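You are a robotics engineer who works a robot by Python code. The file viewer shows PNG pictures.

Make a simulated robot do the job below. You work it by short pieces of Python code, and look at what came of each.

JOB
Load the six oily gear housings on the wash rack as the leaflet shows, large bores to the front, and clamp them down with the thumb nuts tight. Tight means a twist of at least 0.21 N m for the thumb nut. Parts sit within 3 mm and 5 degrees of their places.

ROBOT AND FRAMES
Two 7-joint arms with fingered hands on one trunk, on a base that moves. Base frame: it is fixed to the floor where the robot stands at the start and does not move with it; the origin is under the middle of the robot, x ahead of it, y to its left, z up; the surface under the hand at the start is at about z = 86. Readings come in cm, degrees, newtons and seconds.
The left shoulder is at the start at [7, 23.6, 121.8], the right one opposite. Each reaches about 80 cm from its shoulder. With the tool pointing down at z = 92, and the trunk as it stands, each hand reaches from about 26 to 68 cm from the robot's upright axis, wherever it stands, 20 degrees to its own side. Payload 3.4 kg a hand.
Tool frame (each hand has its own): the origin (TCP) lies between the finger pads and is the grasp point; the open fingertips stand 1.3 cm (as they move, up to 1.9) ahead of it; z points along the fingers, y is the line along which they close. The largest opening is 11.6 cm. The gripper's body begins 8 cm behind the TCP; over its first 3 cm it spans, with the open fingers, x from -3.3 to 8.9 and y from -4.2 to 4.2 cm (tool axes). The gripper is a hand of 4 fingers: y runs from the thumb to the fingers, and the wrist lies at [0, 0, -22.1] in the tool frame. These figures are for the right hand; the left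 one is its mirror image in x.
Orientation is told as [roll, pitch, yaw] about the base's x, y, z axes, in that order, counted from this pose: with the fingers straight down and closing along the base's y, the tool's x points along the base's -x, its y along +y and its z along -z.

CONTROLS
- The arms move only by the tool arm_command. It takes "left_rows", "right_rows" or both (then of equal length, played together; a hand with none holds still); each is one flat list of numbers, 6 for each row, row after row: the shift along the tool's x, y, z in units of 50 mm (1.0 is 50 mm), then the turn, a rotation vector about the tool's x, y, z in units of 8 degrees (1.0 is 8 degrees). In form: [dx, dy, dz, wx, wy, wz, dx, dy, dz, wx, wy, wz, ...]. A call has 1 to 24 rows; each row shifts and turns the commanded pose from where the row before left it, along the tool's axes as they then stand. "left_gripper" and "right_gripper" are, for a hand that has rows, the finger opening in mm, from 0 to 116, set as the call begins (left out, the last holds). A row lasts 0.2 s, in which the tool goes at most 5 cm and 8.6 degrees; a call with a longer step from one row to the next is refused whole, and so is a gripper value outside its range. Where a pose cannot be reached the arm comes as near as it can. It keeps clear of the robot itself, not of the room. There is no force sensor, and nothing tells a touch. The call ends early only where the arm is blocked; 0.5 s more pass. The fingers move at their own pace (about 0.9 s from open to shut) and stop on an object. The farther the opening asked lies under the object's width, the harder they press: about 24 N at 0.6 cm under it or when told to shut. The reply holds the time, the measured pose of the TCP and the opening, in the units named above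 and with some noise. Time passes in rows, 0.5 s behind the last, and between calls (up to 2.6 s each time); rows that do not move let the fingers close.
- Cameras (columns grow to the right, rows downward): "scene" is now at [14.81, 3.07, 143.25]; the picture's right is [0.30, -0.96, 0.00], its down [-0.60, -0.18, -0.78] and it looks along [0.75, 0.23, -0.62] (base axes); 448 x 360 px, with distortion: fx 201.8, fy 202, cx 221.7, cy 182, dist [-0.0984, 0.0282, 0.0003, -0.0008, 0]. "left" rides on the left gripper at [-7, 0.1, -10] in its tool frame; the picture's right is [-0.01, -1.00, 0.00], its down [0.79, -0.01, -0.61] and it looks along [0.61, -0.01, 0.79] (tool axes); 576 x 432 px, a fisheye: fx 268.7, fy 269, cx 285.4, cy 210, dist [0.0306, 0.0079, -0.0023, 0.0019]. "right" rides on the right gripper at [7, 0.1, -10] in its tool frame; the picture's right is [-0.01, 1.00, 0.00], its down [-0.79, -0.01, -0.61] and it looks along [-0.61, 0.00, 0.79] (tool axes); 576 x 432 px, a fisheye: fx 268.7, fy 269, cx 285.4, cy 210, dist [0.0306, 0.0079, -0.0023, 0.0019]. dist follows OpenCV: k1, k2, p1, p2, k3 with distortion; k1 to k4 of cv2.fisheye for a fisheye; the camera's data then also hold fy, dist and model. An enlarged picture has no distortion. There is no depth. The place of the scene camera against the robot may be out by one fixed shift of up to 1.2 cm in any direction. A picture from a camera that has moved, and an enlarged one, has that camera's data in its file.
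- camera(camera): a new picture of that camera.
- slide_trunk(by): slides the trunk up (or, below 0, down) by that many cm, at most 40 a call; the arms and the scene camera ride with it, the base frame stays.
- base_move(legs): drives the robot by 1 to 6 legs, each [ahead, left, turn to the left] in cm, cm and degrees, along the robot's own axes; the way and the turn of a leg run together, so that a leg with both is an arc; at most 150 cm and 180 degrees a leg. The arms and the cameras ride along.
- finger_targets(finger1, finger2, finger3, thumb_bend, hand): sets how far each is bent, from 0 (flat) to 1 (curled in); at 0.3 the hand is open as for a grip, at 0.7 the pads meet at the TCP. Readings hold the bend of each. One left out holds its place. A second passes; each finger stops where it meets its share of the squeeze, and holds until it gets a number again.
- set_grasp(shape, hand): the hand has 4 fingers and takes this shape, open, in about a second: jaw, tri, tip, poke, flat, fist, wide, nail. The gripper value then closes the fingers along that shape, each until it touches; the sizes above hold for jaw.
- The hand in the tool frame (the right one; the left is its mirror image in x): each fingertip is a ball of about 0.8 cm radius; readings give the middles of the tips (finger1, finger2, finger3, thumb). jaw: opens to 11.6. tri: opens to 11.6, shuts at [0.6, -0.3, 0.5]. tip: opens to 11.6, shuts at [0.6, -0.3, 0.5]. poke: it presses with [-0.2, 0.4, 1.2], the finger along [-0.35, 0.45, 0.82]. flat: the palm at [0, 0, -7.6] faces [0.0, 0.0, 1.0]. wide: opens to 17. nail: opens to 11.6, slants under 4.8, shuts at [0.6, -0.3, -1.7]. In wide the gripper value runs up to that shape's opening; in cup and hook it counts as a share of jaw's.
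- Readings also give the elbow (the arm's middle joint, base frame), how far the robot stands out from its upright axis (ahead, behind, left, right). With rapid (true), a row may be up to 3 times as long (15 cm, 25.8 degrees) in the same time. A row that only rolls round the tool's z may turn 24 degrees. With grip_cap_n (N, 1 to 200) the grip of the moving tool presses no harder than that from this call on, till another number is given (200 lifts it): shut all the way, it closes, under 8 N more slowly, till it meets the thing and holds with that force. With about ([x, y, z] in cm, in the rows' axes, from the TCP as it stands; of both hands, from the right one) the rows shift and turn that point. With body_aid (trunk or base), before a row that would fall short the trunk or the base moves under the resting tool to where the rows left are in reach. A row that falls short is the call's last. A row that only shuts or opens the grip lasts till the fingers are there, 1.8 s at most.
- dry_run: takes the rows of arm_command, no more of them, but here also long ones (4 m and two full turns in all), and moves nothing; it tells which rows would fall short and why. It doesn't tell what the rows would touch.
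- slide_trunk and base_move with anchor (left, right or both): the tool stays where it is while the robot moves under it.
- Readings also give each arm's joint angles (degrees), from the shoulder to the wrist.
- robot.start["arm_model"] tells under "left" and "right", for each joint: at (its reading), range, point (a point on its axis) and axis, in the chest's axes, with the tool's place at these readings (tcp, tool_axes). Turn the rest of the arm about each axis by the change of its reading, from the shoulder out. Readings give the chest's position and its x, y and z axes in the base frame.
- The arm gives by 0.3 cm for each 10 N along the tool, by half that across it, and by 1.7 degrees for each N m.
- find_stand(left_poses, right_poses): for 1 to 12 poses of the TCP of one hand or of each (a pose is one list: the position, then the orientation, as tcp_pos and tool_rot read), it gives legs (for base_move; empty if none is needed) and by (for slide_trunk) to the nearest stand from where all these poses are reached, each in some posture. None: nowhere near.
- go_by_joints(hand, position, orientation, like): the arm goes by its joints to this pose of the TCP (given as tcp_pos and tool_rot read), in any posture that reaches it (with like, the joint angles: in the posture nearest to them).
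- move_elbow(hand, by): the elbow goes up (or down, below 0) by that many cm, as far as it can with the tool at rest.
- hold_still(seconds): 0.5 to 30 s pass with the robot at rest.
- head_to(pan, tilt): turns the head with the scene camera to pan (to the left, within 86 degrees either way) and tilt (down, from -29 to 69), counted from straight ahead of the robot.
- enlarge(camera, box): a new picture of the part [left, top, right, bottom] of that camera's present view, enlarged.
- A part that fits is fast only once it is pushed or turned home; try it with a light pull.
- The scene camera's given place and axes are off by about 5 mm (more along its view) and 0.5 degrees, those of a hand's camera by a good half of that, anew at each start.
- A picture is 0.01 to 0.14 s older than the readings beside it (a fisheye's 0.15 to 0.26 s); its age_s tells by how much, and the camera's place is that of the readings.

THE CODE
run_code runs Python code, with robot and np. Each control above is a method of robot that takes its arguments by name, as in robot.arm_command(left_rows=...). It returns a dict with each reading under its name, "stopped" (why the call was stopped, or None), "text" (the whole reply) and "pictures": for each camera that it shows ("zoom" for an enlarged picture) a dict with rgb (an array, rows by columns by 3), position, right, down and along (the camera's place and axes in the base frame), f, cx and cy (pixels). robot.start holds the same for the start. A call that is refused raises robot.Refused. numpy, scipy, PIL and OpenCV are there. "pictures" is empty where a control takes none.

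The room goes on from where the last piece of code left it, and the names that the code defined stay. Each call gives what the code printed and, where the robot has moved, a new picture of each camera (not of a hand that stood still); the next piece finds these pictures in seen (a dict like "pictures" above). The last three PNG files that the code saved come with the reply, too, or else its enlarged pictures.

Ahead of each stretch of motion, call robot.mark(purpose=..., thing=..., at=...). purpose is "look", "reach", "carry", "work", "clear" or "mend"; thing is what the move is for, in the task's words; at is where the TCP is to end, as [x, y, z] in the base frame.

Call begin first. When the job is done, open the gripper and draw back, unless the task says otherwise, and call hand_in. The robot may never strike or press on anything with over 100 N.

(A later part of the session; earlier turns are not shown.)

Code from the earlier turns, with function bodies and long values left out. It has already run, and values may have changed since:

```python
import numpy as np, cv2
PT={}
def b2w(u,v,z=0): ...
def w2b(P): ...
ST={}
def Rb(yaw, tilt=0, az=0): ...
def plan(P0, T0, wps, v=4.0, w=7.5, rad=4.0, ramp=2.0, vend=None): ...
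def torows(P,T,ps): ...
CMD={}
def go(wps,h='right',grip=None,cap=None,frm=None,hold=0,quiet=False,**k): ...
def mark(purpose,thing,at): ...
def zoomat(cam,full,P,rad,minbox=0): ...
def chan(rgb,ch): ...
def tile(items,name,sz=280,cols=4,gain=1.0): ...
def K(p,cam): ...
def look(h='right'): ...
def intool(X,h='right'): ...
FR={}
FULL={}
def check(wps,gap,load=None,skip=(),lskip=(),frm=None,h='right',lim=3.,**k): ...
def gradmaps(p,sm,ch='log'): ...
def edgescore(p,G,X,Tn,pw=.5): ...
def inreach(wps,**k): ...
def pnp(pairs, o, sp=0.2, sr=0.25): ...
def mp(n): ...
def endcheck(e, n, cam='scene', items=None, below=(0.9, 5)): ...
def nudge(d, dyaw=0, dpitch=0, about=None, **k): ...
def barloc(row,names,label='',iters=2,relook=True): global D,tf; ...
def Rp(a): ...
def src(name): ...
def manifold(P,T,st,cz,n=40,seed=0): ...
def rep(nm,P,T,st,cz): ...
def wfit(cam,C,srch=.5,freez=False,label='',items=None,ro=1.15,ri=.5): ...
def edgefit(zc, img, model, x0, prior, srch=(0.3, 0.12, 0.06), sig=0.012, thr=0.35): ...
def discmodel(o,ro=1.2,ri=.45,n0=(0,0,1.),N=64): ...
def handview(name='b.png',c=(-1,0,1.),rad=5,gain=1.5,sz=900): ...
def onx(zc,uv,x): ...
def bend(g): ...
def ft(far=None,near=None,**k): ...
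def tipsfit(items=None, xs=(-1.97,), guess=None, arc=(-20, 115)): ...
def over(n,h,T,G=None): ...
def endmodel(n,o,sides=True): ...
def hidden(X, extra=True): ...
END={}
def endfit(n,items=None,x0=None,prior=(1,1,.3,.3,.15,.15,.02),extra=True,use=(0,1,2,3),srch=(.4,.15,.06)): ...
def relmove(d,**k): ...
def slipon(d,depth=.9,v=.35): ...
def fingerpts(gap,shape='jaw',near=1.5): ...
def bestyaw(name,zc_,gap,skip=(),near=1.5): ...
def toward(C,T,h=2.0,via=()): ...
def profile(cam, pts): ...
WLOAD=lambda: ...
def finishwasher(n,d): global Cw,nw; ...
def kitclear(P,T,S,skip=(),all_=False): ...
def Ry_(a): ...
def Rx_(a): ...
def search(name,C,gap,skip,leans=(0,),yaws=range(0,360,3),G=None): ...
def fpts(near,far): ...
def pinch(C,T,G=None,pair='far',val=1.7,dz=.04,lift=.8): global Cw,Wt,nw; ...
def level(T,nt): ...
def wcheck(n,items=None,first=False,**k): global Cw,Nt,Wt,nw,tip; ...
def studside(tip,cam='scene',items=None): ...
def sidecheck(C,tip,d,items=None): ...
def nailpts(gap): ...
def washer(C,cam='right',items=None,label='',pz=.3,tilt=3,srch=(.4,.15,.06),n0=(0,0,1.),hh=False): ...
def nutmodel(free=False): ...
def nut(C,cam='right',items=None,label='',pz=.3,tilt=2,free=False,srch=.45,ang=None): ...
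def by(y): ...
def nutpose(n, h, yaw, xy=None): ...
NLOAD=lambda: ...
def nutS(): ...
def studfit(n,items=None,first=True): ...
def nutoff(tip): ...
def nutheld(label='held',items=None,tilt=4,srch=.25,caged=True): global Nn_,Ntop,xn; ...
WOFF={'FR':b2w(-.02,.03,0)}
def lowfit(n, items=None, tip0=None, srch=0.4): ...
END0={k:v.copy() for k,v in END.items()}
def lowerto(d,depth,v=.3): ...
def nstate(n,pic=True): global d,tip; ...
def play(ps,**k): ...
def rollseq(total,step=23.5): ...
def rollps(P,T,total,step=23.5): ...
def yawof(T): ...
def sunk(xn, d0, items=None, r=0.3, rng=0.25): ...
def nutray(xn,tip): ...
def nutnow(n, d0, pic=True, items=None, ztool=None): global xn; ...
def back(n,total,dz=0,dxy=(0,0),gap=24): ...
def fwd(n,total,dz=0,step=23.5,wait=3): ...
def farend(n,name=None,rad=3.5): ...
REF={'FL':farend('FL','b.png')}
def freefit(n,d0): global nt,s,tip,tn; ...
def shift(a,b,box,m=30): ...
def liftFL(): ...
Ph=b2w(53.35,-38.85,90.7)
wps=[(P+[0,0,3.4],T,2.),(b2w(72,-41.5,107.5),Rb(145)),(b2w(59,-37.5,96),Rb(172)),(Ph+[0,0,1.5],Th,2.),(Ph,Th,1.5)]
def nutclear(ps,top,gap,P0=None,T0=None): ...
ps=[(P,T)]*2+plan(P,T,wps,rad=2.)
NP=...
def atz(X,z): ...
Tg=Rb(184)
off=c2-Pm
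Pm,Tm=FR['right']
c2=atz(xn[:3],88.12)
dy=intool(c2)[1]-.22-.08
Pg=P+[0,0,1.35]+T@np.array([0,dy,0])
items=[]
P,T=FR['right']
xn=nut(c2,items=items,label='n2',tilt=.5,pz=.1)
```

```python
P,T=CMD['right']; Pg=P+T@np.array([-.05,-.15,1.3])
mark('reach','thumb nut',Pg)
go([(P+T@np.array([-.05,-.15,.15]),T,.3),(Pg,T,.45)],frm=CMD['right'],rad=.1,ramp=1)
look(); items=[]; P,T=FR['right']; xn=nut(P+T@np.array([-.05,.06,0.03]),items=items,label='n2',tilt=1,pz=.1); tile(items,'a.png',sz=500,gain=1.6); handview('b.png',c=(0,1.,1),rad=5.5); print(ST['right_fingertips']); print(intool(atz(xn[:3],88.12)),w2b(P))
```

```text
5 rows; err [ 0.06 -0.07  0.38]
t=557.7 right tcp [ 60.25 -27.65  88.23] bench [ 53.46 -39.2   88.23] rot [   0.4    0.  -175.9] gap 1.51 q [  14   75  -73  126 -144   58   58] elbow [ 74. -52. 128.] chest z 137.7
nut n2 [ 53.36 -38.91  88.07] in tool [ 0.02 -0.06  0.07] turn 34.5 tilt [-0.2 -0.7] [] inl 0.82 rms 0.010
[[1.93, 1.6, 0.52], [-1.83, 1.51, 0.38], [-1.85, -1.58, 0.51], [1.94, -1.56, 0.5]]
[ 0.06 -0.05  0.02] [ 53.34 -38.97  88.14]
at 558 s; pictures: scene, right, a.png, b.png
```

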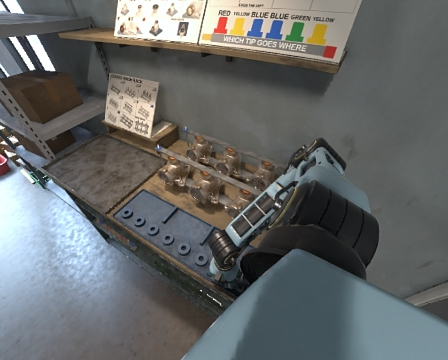

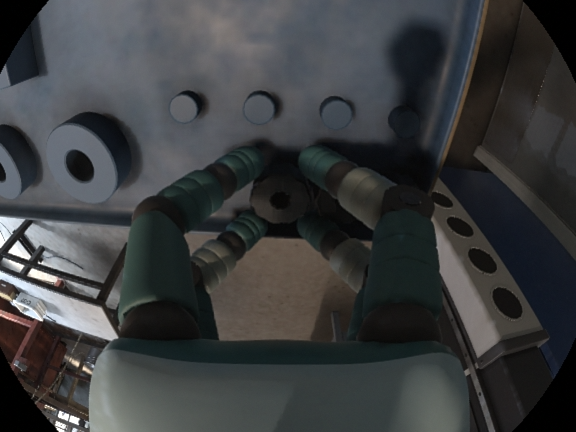

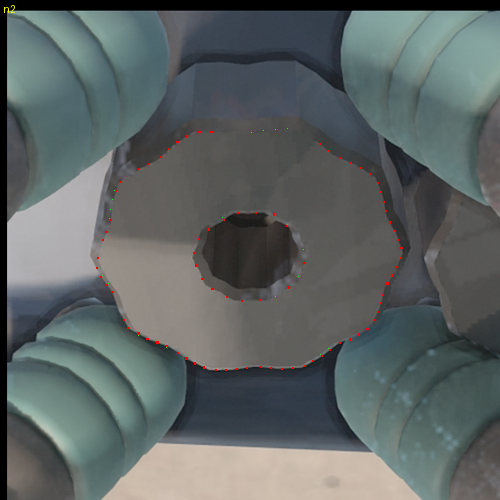

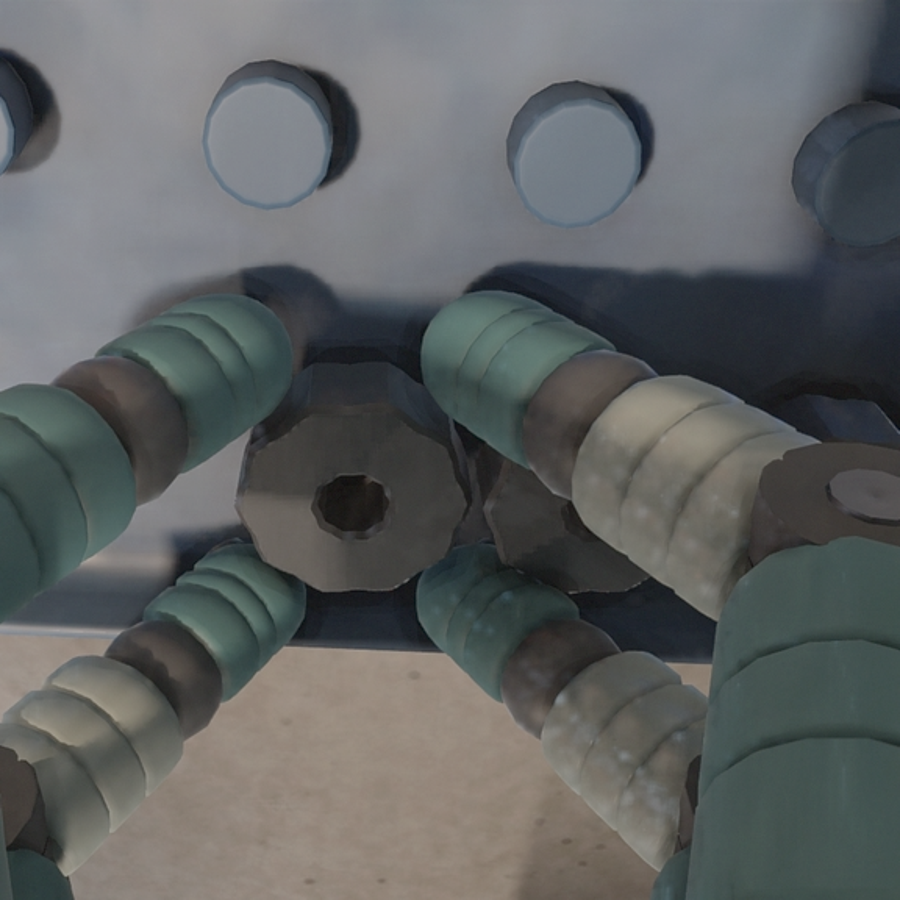

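```python
mark('reach','thumb nut',CMD['right'][0]); ft(far=0.0,near=0.0)
Ntop=np.array([-.03,0,0.]); items=[]; nutheld(items=items); tile(items,'a.png',sz=500,gain=1.6); handview('b.png',c=(0,1.,1),rad=5.5)
```

```text
t=559.2 gap 0.0 bend [0.71, 0.71, 0.7, 0.69] tips [[1.84, 0.7, 0.5], [-1.84, 0.69, 0.37], [-1.93, -0.62, 0.56], [1.83, -0.8, 0.3]] None
nut held [ 53.37 -38.99  88.25] in tool [ 0.    0.07 -0.13] turn 2.0 tilt [-3.7 -0.1] [] inl 0.84 rms 0.010
   top in tool [-0.09  0.07 -0.01] tilt in tool [-3.7  0. ]
at 559 s; pictures: scene, right, a.png, b.png
```

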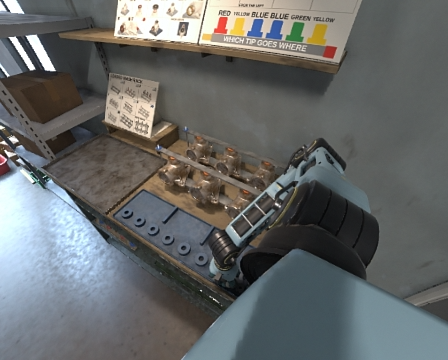

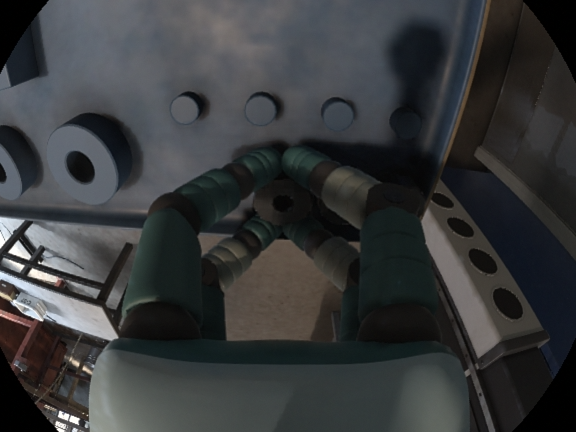

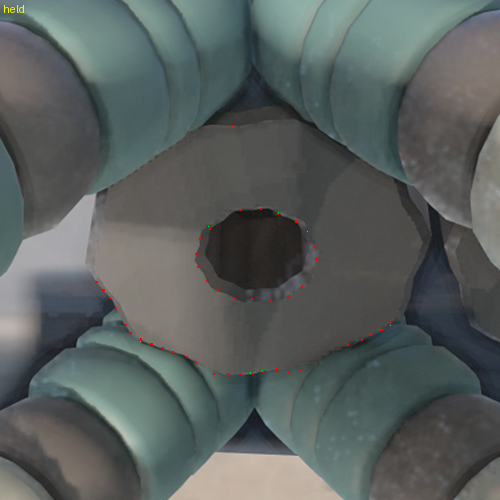

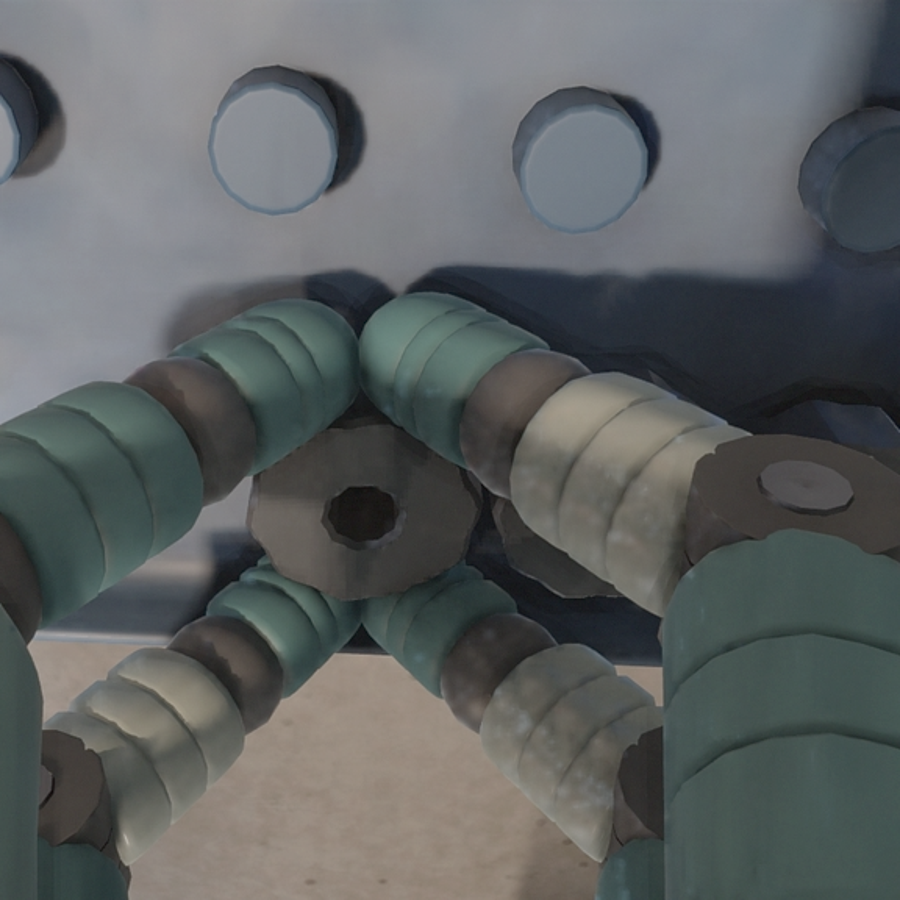

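```python
print({k:(w2b(v[:3]),v[3:]) for k,v in END.items()}); print({k:(w2b(v[:3]),v[3:]) for k,v in END0.items()},WOFF)
Nn0=Nn_.copy(); Nn_=np.array([Nn_[0]+np.radians(2.2),Nn_[1],Nn_[2]]); Nn_/=np.linalg.norm(Nn_); print(np.degrees(Nn_[:2]))
P,T=CMD['right']; Ph,Th=nutpose('BR',3.3,235); print(w2b(Ph))
wps=[(P+[0,0,2.5],T,1.2),(b2w(58,-37.5,96),Rb(190)),(b2w(72,-41.5,109.5),Rb(210)),(Ph,Th)]
check(wps,gap=0.2,load=NLOAD()); inreach(wps)
```

```text
{'FR': (array([ 80.99, -42.86, 103.08]), array([ 0.04, -0.03,  0.09,  2.03])), 'BR': (array([100.32, -43.08, 103.05]), array([0.07, 0.02, 0.03, 2.03])), 'FL': (array([ 83.5 ,  13.54, 102.95]), array([ 0.08, -0.03,  0.11,  2.  ])), 'BL': (array([103.  ,  12.72, 103.01]), array([0.06, 0.05, 0.05, 2.04]))}
{'FR': (array([ 80.99, -42.86, 103.08]), array([ 0.04, -0.03,  0.09,  2.03])), 'BR': (array([100.32, -43.08, 103.05]), array([0.07, 0.02, 0.03, 2.03])), 'FL': (array([ 83.5 ,  13.54, 102.95]), array([ 0.08, -0.03,  0.11,  2.  ])), 'BL': (array([103.  ,  12.72, 103.01]), array([0.06, 0.05, 0.05, 2.04]))} {'FR': array([-0.03,  0.03,  0.  ])}
[-1.48  0.03]
[100.57 -43.14 110.12]
clearance: {'hand-kit': (-2.6, [53.0, -39.0, 88.0]), 'load-studFR': (2.6, [80.0, -42.0, 110.0]), 'load-studBR': (3.0, [100.0, -43.0, 110.0]), 'load-kit': (-3.0, [53.0, -39.0, 88.0])}
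dry 18 rows: every row is in reach
at 559 s; pictures: scene
```

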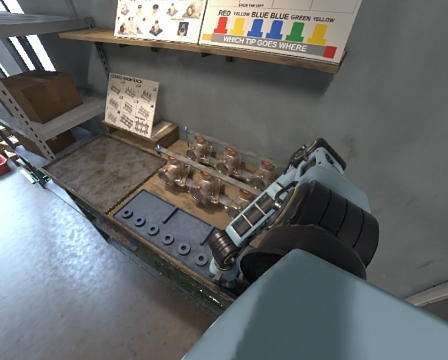

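```python
mark('carry','thumb nut',Ph); go(wps,frm=CMD['right'],rad=3.)
items=[]; nutheld(items=items); handview('b.png',c=(0,0,3.),rad=5.5)
x0=END['BR'].copy(); x0[:3]=PT['tBR']-x0[4:7]; END['BR']=x0; tip=studfit('BR',items); tile(items,'a.png',sz=600,gain=1.6); d=nutoff(tip)
```

```text
18 rows; err [0.17 0.03 0.2 ]
t=563.5 right tcp [107.36 -22.   110.32] bench [100.74 -43.14 110.32] rot [  -0.1   -1.5 -125.2] gap 0.17 q [  41  104  -74   54  -62   73 -110] elbow [ 75. -57. 141.] chest z 137.58
nut held [101.   -42.99 110.76] in tool [ 0.28  0.12 -0.42] turn 19.4 tilt [ 1.1 -1.1] [] inl 0.88 rms 0.011
   top in tool [ 0.    0.12 -0.05] tilt in tool [-1.8  1.5]
BR hole [100.56 -43.49 103.05] yaw 0.08 stud off [0.03 0.03] h 2.03 tip [100.59 -43.46 105.08] in tool [-0.2   0.05  5.27] inl 0.84 rms 0.007
nut bottom minus tip (bench) [0.21 0.28 3.51] (tool) [ 0.26  0.02 -3.52]
at 563 s; pictures: scene, right, b.png, a.png
```

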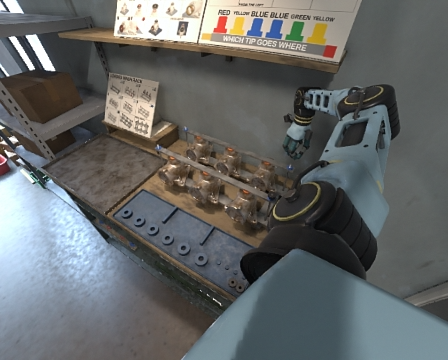

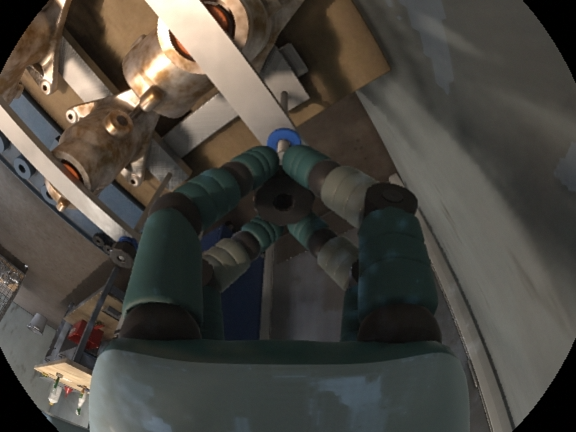

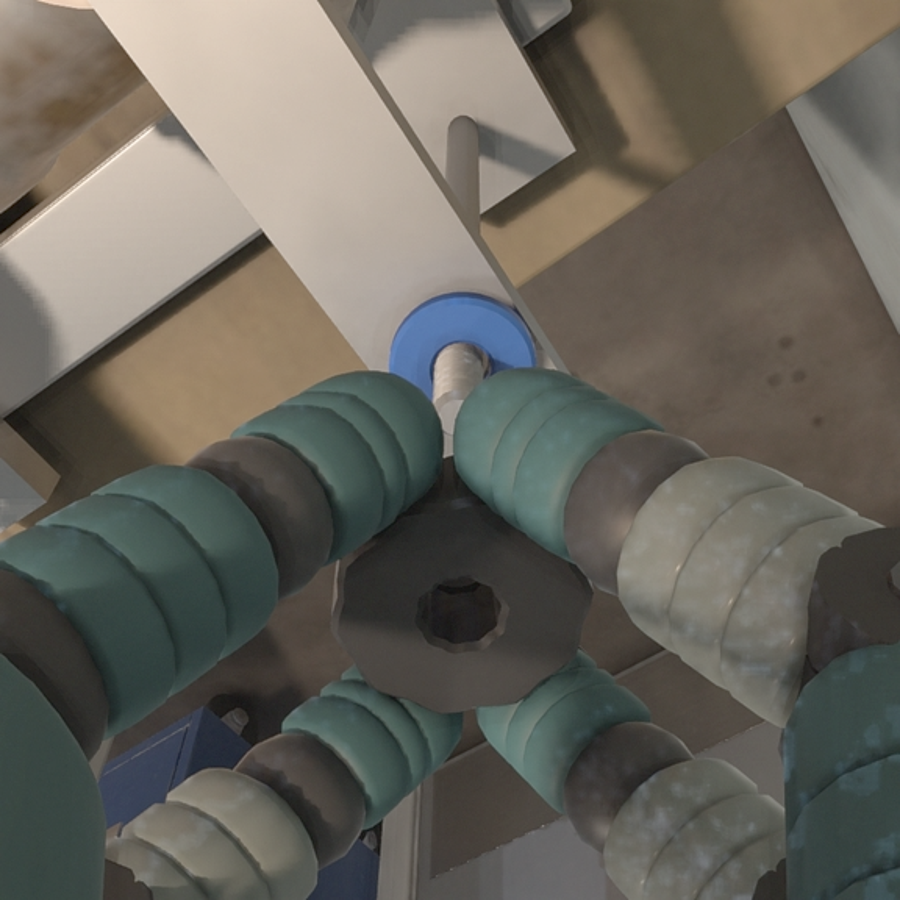

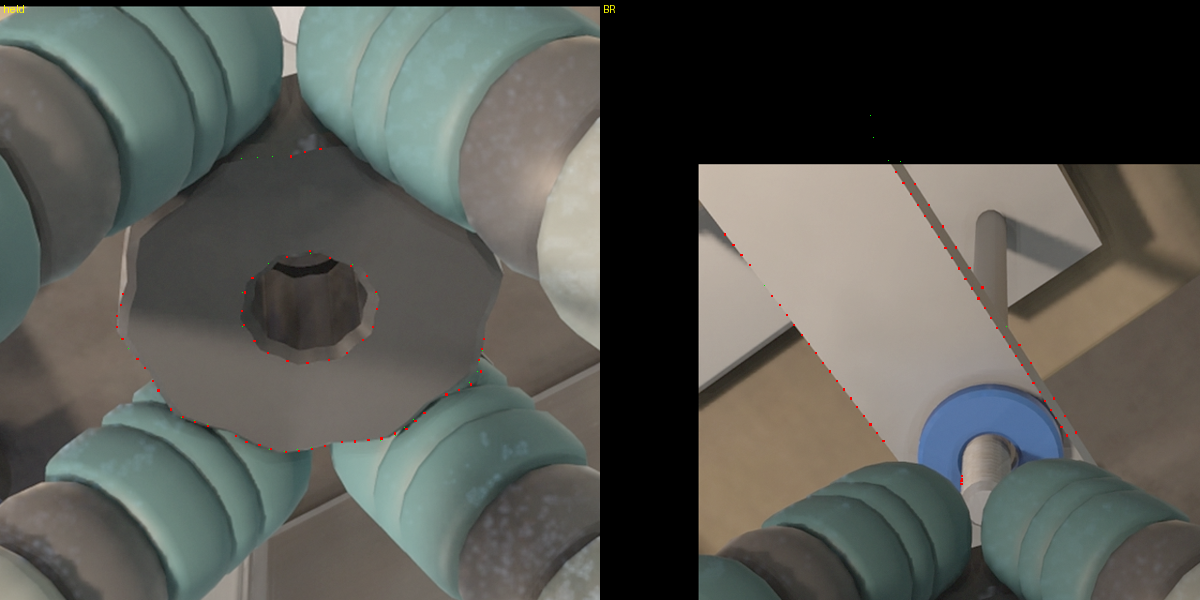

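```python
items=[]; END0['BR']=END['BR'].copy()
wc,_=washer(tip-[0,0,1.73],items=items,label='w',pz=.02,tilt=.3); print('washer minus stud (tool)',FR['right'][1].T@(wc-tip))
WOFF['BR']=np.r_[(wc-tip)[:2],0]*.7
t2=lowfit('BR',items,tip0=tip,srch=.2); tile(items,'a.png',sz=600,gain=1.6); d=nutoff(t2)
```

```text
washer w [100.63 -43.49 103.23] in tool [-0.15  0.11  7.12] tilt [0. 0.] inliers 0.46 rms 0.006
washer minus stud (tool) [0.05 0.05 1.85]
BR tip [100.59 -43.49 105.05] in tool [-0.22  0.07  5.3 ] yaw 0.19 inl 0.86 rms 0.005 [54 46 10]
nut bottom minus tip (bench) [0.22 0.3  3.54] (tool) [ 0.28  0.   -3.55]
at 563 s; pictures: a.png
```

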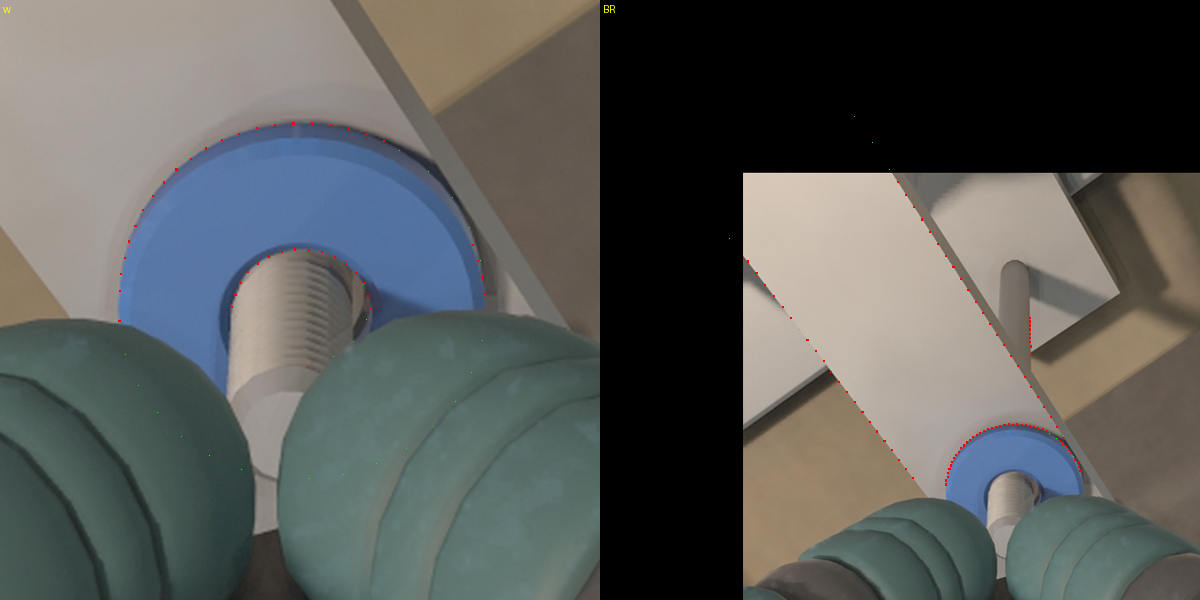

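```python
P,T=CMD['right']; Pg=P-np.r_[d[:2]*.92,d[2]-.3]; PT['tBR']=t2.copy()
mark('carry','thumb nut',Pg); go([(np.r_[Pg[:2],Pg[2]+1.5],T,1.),(Pg,T,.8)],frm=CMD['right'],rad=.5,ramp=1)
d=nstate('BR')
```

```text
5 rows; err [ 0.08 -0.01  0.39]
t=565.5 right tcp [107.13 -22.36 107.27] bench [100.45 -43.44 107.27] rot [   0.    -1.5 -125.2] gap 0.17 q [  40  102  -79   54  -58   68 -110] elbow [ 76. -57. 140.] chest z 137.58
nut held [100.64 -43.27 107.55] in tool [ 0.23  0.12 -0.36] turn 19.8 tilt [ 1.4 -0.9] [] inl 0.85 rms 0.011
   top in tool [-0.    0.12 -0.03] tilt in tool [-1.4  1.9]
BR tip [100.41 -43.41 105.2 ] in tool [0.04 0.   2.  ] yaw -0.06 inl 0.78 rms 0.005 [46 12 14]
nut bottom minus tip (bench) [ 0.05 -0.03  0.23] (tool) [-0.    0.06 -0.23]
   fingers [[1.88, 0.85, 0.56], [-1.84, 0.97, 0.59], [-1.84, -0.65, 0.38], [1.8, -0.96, 0.58]]
at 565 s; pictures: scene, right, a.png
```

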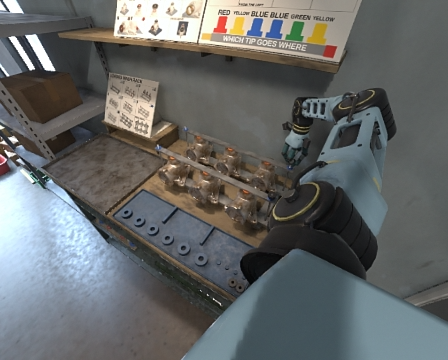

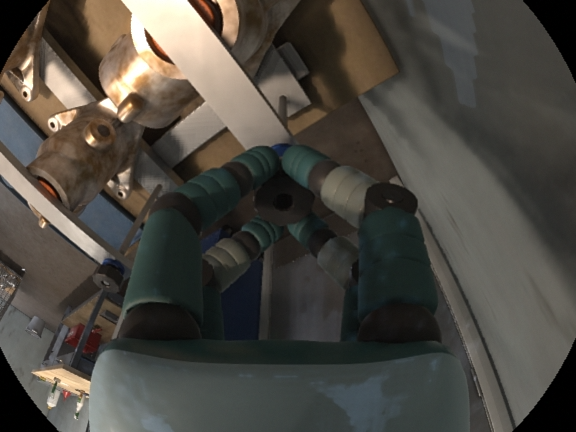

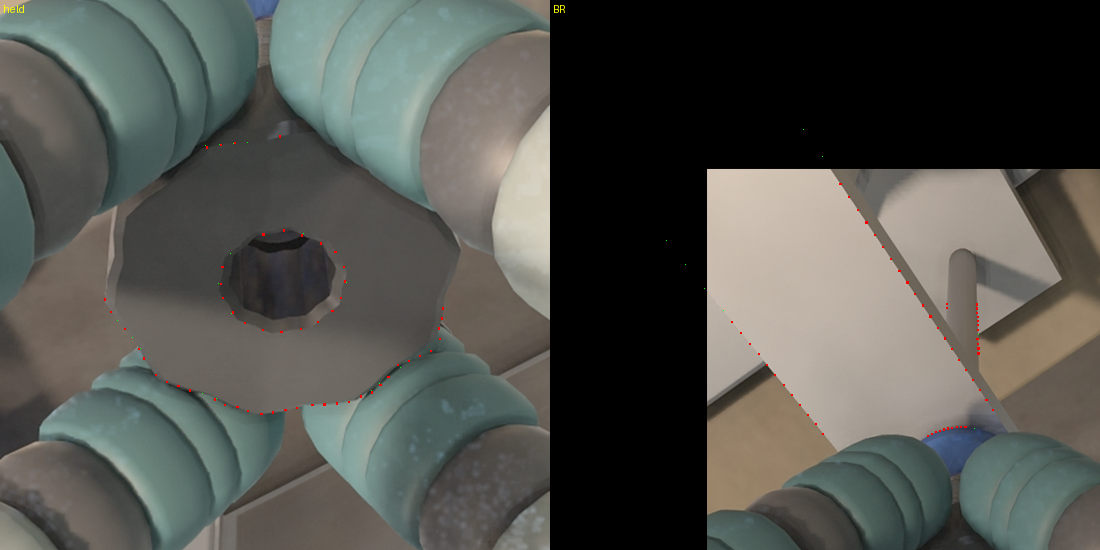

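```python
mark('carry','thumb nut',CMD['right'][0]-[0,0,1.45]); lowerto(d,1.22,v=.3)
d=nstate('BR'); print(w2b(CMD['right'][0]),w2b(FR['right'][0]))
try: sunk(xn,.68)
except Exception as e: print(e)
```

```text
7 rows; err [0.22 0.11 0.22]
t=567.4 right tcp [107.22 -22.22 105.64] bench [100.56 -43.33 105.64] rot [   0.    -1.5 -125.2] gap 0.19 q [  40  101  -80   53  -57   66 -111] elbow [ 76. -57. 140.] chest z 137.54
nut held [100.64 -43.11 106.24] in tool [ 0.21 -0.01 -0.48] turn 11.9 tilt [-0.2 -1.8] [] inl 0.83 rms 0.007
   top in tool [-0.06 -0.02 -0.12] tilt in tool [-3.1  1.1]
BR tip [100.53 -43.28 105.09] in tool [ 0.03 -0.    0.68] yaw 0.05 inl 0.80 rms 0.006 [42  0 18]
nut bottom minus tip (bench) [-0.05  0.01 -1.  ] (tool) [ 0.01 -0.05  1.  ]
   fingers [[1.88, 0.85, 0.38], [-1.82, 0.74, 0.3], [-1.91, -1.01, 0.62], [1.91, -0.72, 0.42]]
[100.32 -43.39 105.42] [100.52 -43.29 105.77]
tip lies 0.902 under the top, side 0.017 r 0.300 inl 1.00
at 567 s; pictures: scene, right, a.png
```

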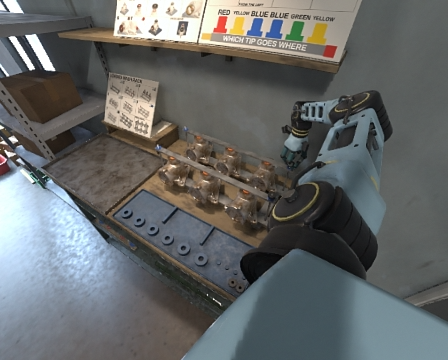

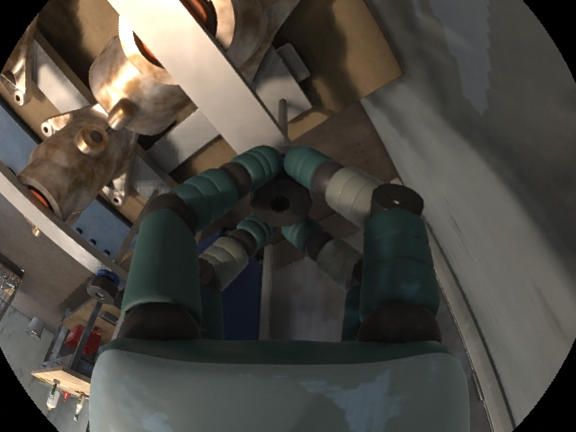

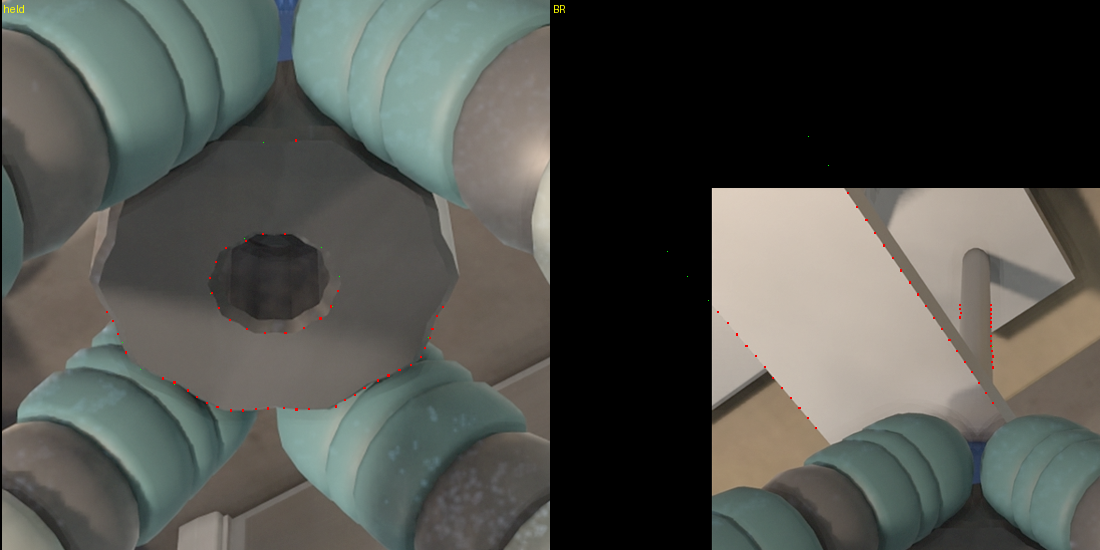

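```python
handview('b.png',c=(0,0,.2),rad=1.3,gain=2.4); print(ST["right joints allow a turn about the tool's z of"],ST['right_tcp_pos'])
for _ in range(3):
    r=robot.camera(camera='right'); print(w2b(r['right_tcp_pos']) if 'right_tcp_pos' in r else r.keys())
```

```text
[280.0, -60.0] [107.22, -22.22, 105.64]
dict_keys(['stopped', 'text', 'taken', 'pictures'])
dict_keys(['stopped', 'text', 'taken', 'pictures'])
dict_keys(['stopped', 'text', 'taken', 'pictures'])
at 567 s; pictures: b.png
```

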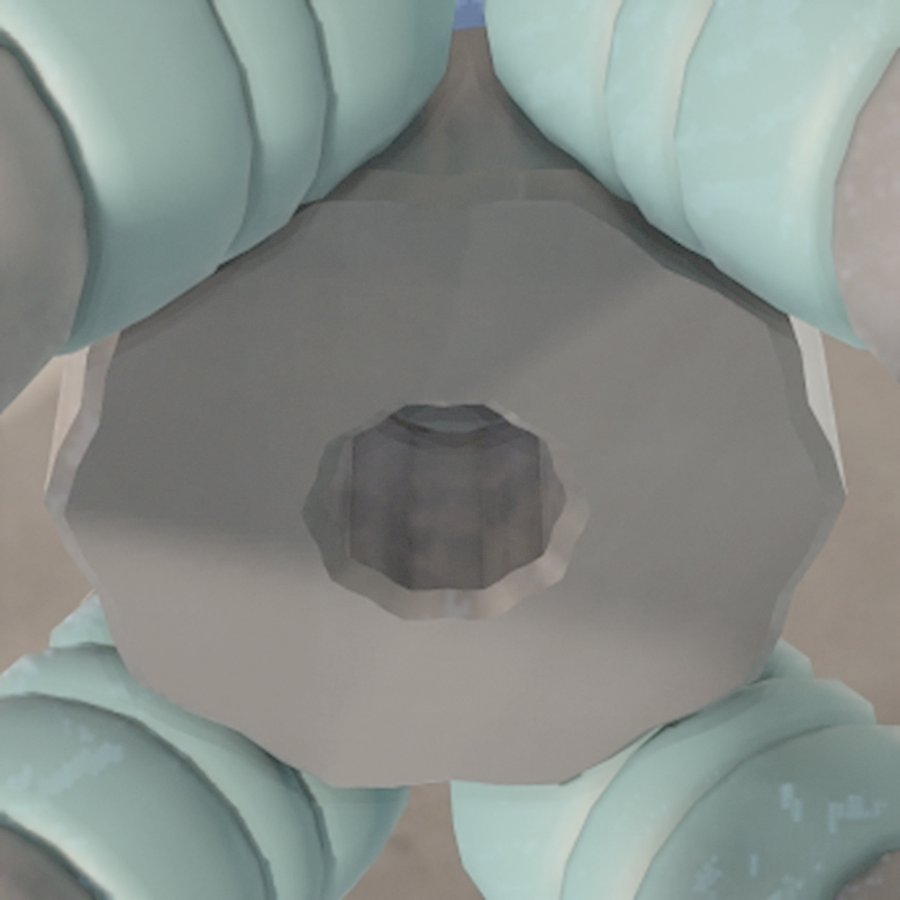

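```python
mark('carry','thumb nut',CMD['right'][0]-[0,0,.4]); relmove(b2w(.06,.02,-.4),v=.3)
d=nstate('BR'); print(w2b(CMD['right'][0]),w2b(FR['right'][0])); nt=nutray(xn,tip); print('above tip %.3f'%(nt[2]-tip[2])); sunk(xn,.68); handview('b.png',c=(0,0,.2),rad=1.3,gain=2.4)
```

```text
3 rows; err [-0.    0.09  0.54]
t=568.5 right tcp [107.05 -22.21 105.56] bench [100.4  -43.28 105.56] rot [   0.2   -1.4 -125.2] gap 0.3 q [  40  100  -81   52  -57   66 -111] elbow [ 76. -56. 139.] chest z 137.52
nut held [100.57 -43.06 106.  ] in tool [ 0.16  0.03 -0.48] turn 12.6 tilt [-1.3 -2.1] [] inl 0.82 rms 0.009
   top in tool [-0.06  0.02 -0.17] tilt in tool [-3.7  0.3]
BR tip [100.44 -43.2  105.09] in tool [-0.01  0.    0.43] yaw 0.06 inl 0.77 rms 0.006 [42  0 19]
nut bottom minus tip (bench) [ 0.03  0.02 -1.2 ] (tool) [0.07 0.01 1.19]
   fingers [[1.84, 1.0, 0.49], [-1.87, 0.87, 0.5], [-1.94, -1.0, 0.51], [1.76, -0.83, 0.64]]
[100.38 -43.37 105.02] [100.45 -43.18 105.52]
above tip 0.651
tip lies 0.636 under the top, side 0.002 r 0.292 inl 1.00
at 569 s; pictures: scene, a.png, b.png
```

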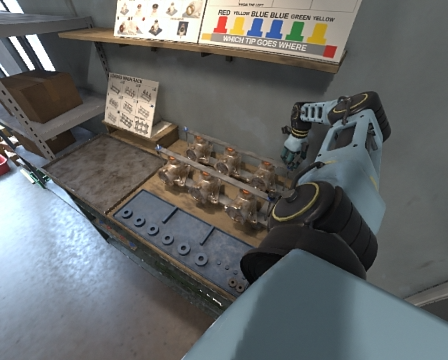

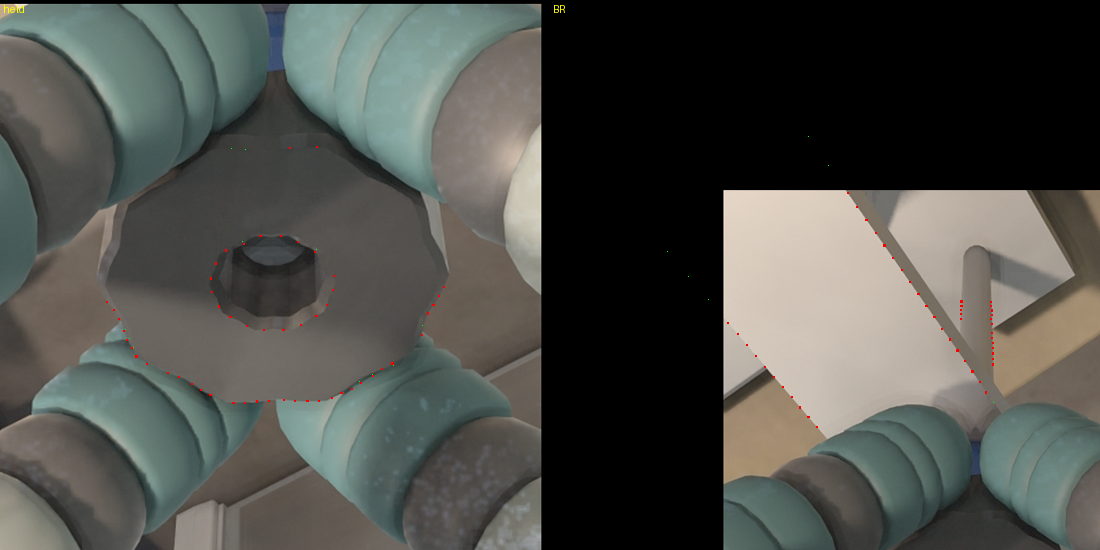

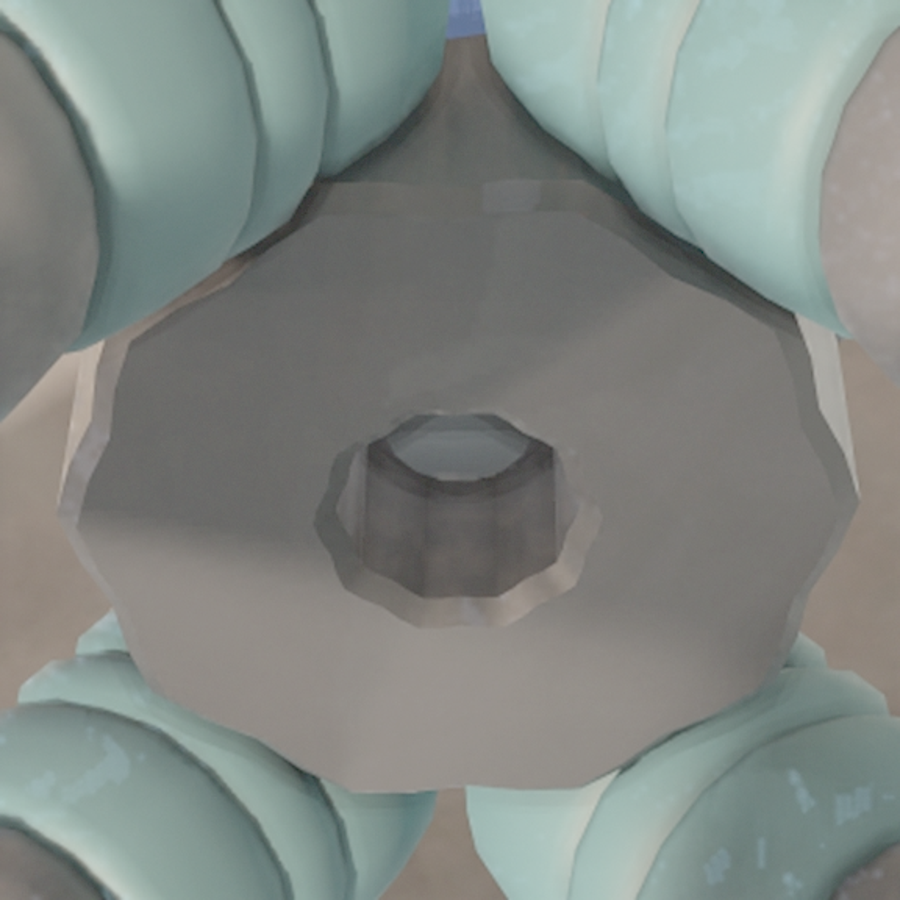

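```python
REF['BL']=farend('BL','b.png')
P,T=CMD['right']; T1=Rb(yawof(T)); P1=P+b2w(.02,.04,.05); tn=xn[3]%36
ps=[(P1,T1)]+rollps(P1,T1,265,20)
t=robot.dry_run(right_rows=torows(P,T,ps))['text'].split('\n')[0]; print(t)
if 'every row' in t:
    mark('work','thumb nut',P1); play(ps); print(ST['right_fingertips'],'expected turn',(tn-265)%36); tn1,s=nutnow('BR',.55,ztool=-.25)
```

```text
every row is in reach
16 rows; err [ 0.09 -0.    0.36] rot err [-0.2 -0.1 -0.2] None
t=572.4 right tcp [107.15 -22.24 105.43] bench [100.49 -43.33 105.43] rot [  0.2  -0.1 -29.8] gap 0.22 q [ 16 103 -68  55 -44  59 150] elbow [ 76. -55. 141.] chest z 137.6
[[1.94, 0.75, 0.63], [-1.87, 0.94, 0.53], [-1.92, -1.28, 0.4], [1.86, -1.01, 0.47]] expected turn 35.63550860138602
nut BR [100.28 -43.18 106.18] in tool [ 0.19 -0.01 -0.67] turn 9.3 tilt [ 3.  -1.5] [] inl 0.83 rms 0.009
tip lies 0.667 under the top, side 0.003 r 0.377 inl 0.95
at 572 s; pictures: scene, right, b.png, a.png
```

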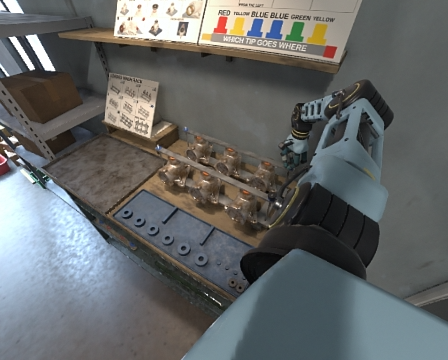

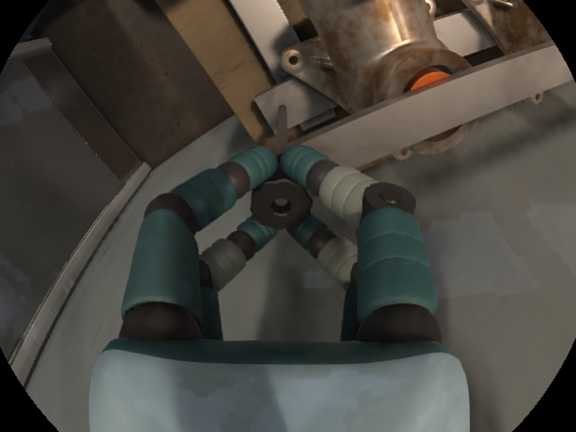

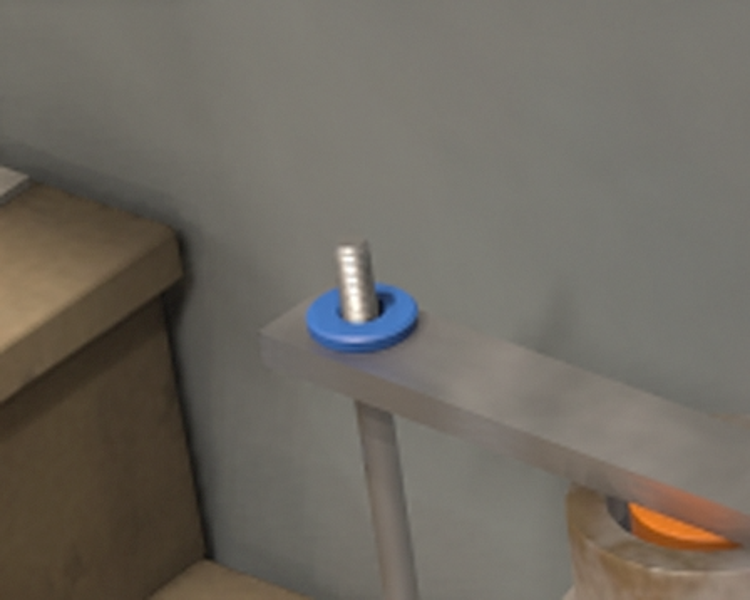

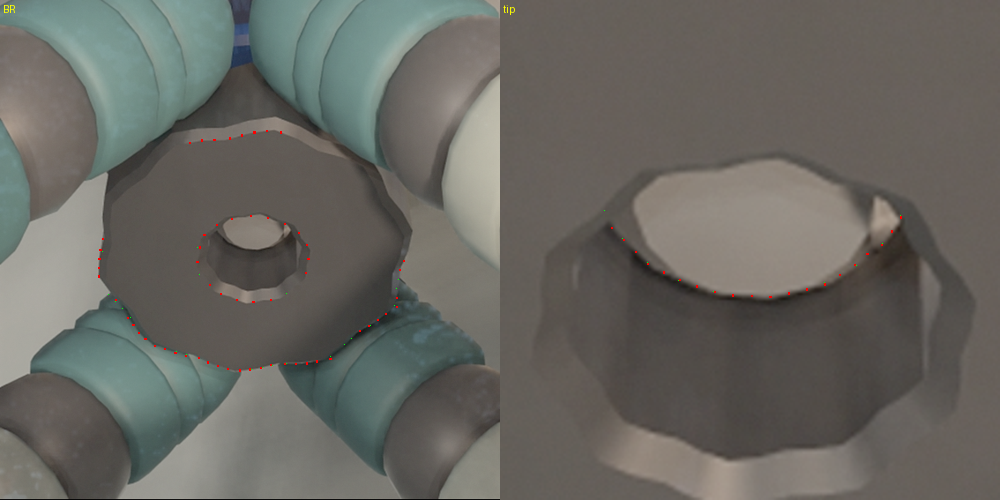

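```python
def sunk(xn,d0,items=None,r=.295,rng=.25):
    z=zoomat('right',FULL['right'],xn[:3],1.0); zc=K(z,'right'); o=np.array(zc['position']); img=chan(z['rgb'],'log'); r=.295
    e1=xn[:3]-o; e1[2]=0; e1/=np.linalg.norm(e1); e2=np.cross([0,0,1],e1)
    def m0(x,a):
        D_=np.cos(a)[:,None]*e1+np.sin(a)[:,None]*e2; return xn[:3]-[0,0,x[0]]+e2*x[1]+x[2]*D_,(D_,np.cross([0,0,1],D_)),np.zeros(len(a))
    A=np.radians(np.arange(-40,41,5.)); Gm=gradmaps(zc,2.5); best=(-1,)
    for dd in np.arange(d0-rng,d0+rng,.01):
        x=np.array([dd,0,r]); X,Nn,_=m0(x,A); sc=edgescore(zc,Gm,X,Nn[1]).mean()
        if sc>best[0]: best=(sc,x)
    x,gq=edgefit(zc,img,lambda x:m0(x,A),best[1],np.array([.3,.02,.001]),srch=(.03,.02,.02),thr=.1)
    if items is not None: items.append((z,gq,'tip'))
    print('tip lies %.3f under the top, side %.3f r %.3f inl %.2f'%(*x,gq['n'])); return x[0]
print(sunk(xn,.55))
back('BR',312,dz=0.0); freefit('BR',.55); print(ST["right joints allow a turn about the tool's z of"])
```

```text
tip lies 0.547 under the top, side 0.006 r 0.295 inl 1.00
0.547177996102939
17 rows; err [-0.09 -0.03  0.4 ] rot err [ 0.1 -0.3 -0.2] None
t=577.2 right tcp [106.98 -22.3  105.47] bench [100.31 -43.36 105.47] rot [ -0.1  -0.3 -77.8] gap 2.43 q [  44  101  -85   55  -57   64 -158] elbow [ 76. -57. 139.] chest z 137.62
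nut BR [100.5  -43.15 106.07] in tool [ 0.3   0.15 -0.62] turn 10.0 tilt [ 1.3 -3.1] [] inl 0.77 rms 0.008
tip lies 0.552 under the top, side -0.005 r 0.295 inl 1.00
BR tip [100.56 -43.56 105.16] in tool [-0.12  0.12  0.3 ] yaw 1.31 inl 0.73 rms 0.008 [47 39]
top by ray [-0.12  0.14 -0.04] above tip 0.343
[330.0, -10.0]
at 577 s; pictures: scene, right, a.png
```

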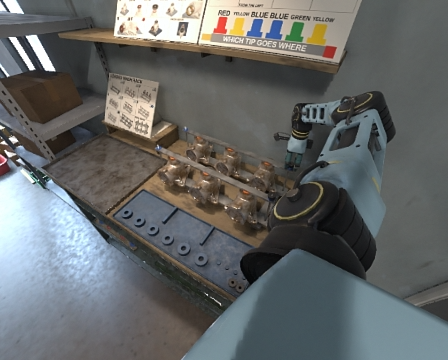

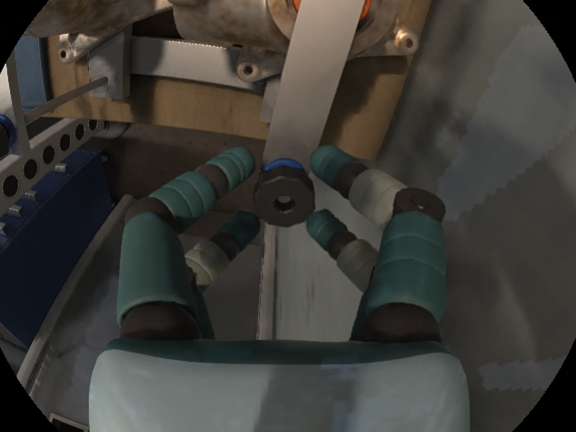

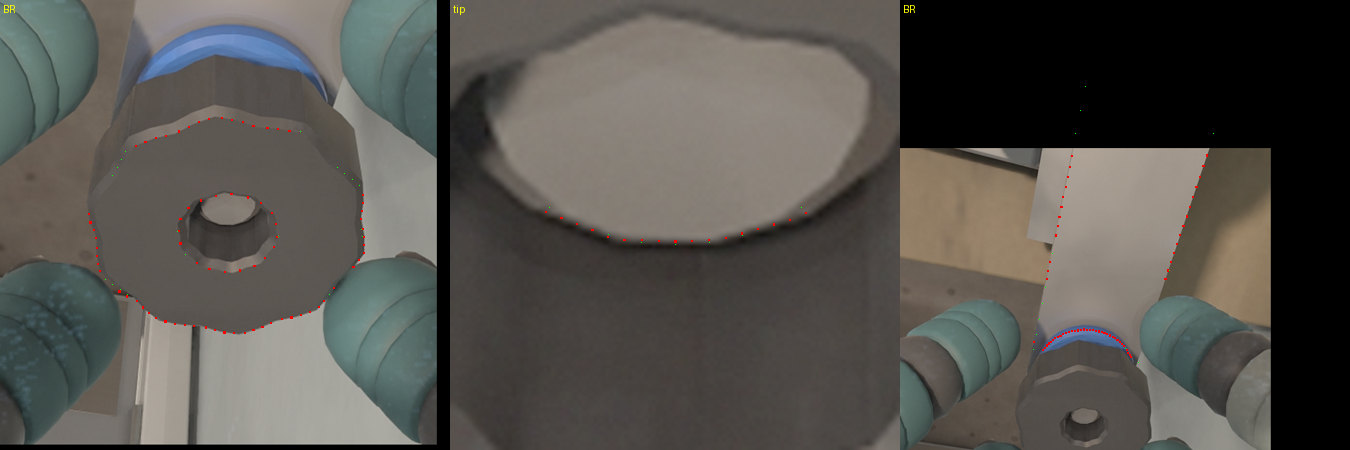

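```python
def fwd(n,total,dz=0,step=23.5,wait=3,dxy=(0,0)):
    P,T=CMD['right']; P1=P+b2w(dxy[0],dxy[1],dz); ps=[(P1,T)]*wait+rollps(P1,T,total,step)
    mark('work','thumb nut',P1); return play(ps,right_gripper=0)
def cycle(n,total,s0,dxy=(0,0),tot_back=None):
    global tn,s
    r=fwd(n,total,dz=-.05,dxy=dxy); e=s0-total/360*.125; ex=(tn-total)%36
    if r.get('stopped'): return None
    r=back(n,total if tot_back is None else tot_back,dz=-.05)
    if r.get('stopped'): return None
    tn,s=nutnow(n,e,ztool=-.25); print('>>> expected depth %.3f got %.3f; slip %.1f'%(e,s,(tn-ex+18)%36-18)); return s if abs(s-e)<.04 else None
s1=.55
for i in range(2):
    s1=cycle('BR',318,s1,dxy=(.08,0) if i==0 else (0,0))
    if s1 is None: break
```

```text
18 rows; err [0.26 0.27 0.35] rot err [-0.3  0.3 -0.2] None
t=582.3 right tcp [107.34 -21.92 105.37] bench [100.74 -43.06 105.37] rot [  0.3   0.3 -35.8] gap 0.0 q [ 20 102 -71  54 -46  60 156] elbow [ 76. -56. 141.] chest z 137.74
17 rows; err [0.12 0.01 0.33] rot err [ 0.1 -0.1 -0.1] None
t=586.9 right tcp [107.26 -22.2  105.3 ] bench [100.61 -43.31 105.3 ] rot [ -0.1  -0.1 -77.9] gap 2.38 q [  39  101  -82   54  -55   64 -159] elbow [ 76. -56. 139.] chest z 137.42
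nut BR [100.6  -43.08 105.91] in tool [ 0.24  0.01 -0.58] turn 14.4 tilt [ 1.5 -3. ] [] inl 0.80 rms 0.008
tip lies 0.437 under the top, side -0.007 r 0.295 inl 1.00
>>> expected depth 0.440 got 0.437; slip -1.6
18 rows; err [0.14 0.05 0.08] rot err [ 0.1  0.1 -0.1] None
t=591.8 right tcp [107.27 -22.16 105.  ] bench [100.62 -43.28 105.  ] rot [ -0.1   0.1 -35.9] gap 0.08 q [ 17 102 -69  54 -45  60 156] elbow [ 76. -55. 141.] chest z 137.5
17 rows; err [-0.07  0.02  0.45] rot err [-0.2 -0.3 -0. ] None
t=596.4 right tcp [107.07 -22.23 105.32] bench [100.41 -43.31 105.32] rot [  0.2  -0.3 -78. ] gap 2.5 q [  46  101  -86   54  -58   64 -158] elbow [ 76. -57. 140.] chest z 137.58
nut BR [100.44 -43.   105.72] in tool [ 0.25  0.02 -0.56] turn 25.2 tilt [ 1.6 -2.5] [] inl 0.69 rms 0.008
tip lies 0.332 under the top, side -0.010 r 0.295 inl 1.00
>>> expected depth 0.326 got 0.332; slip 4.7
at 596 s; pictures: scene, a.png
```

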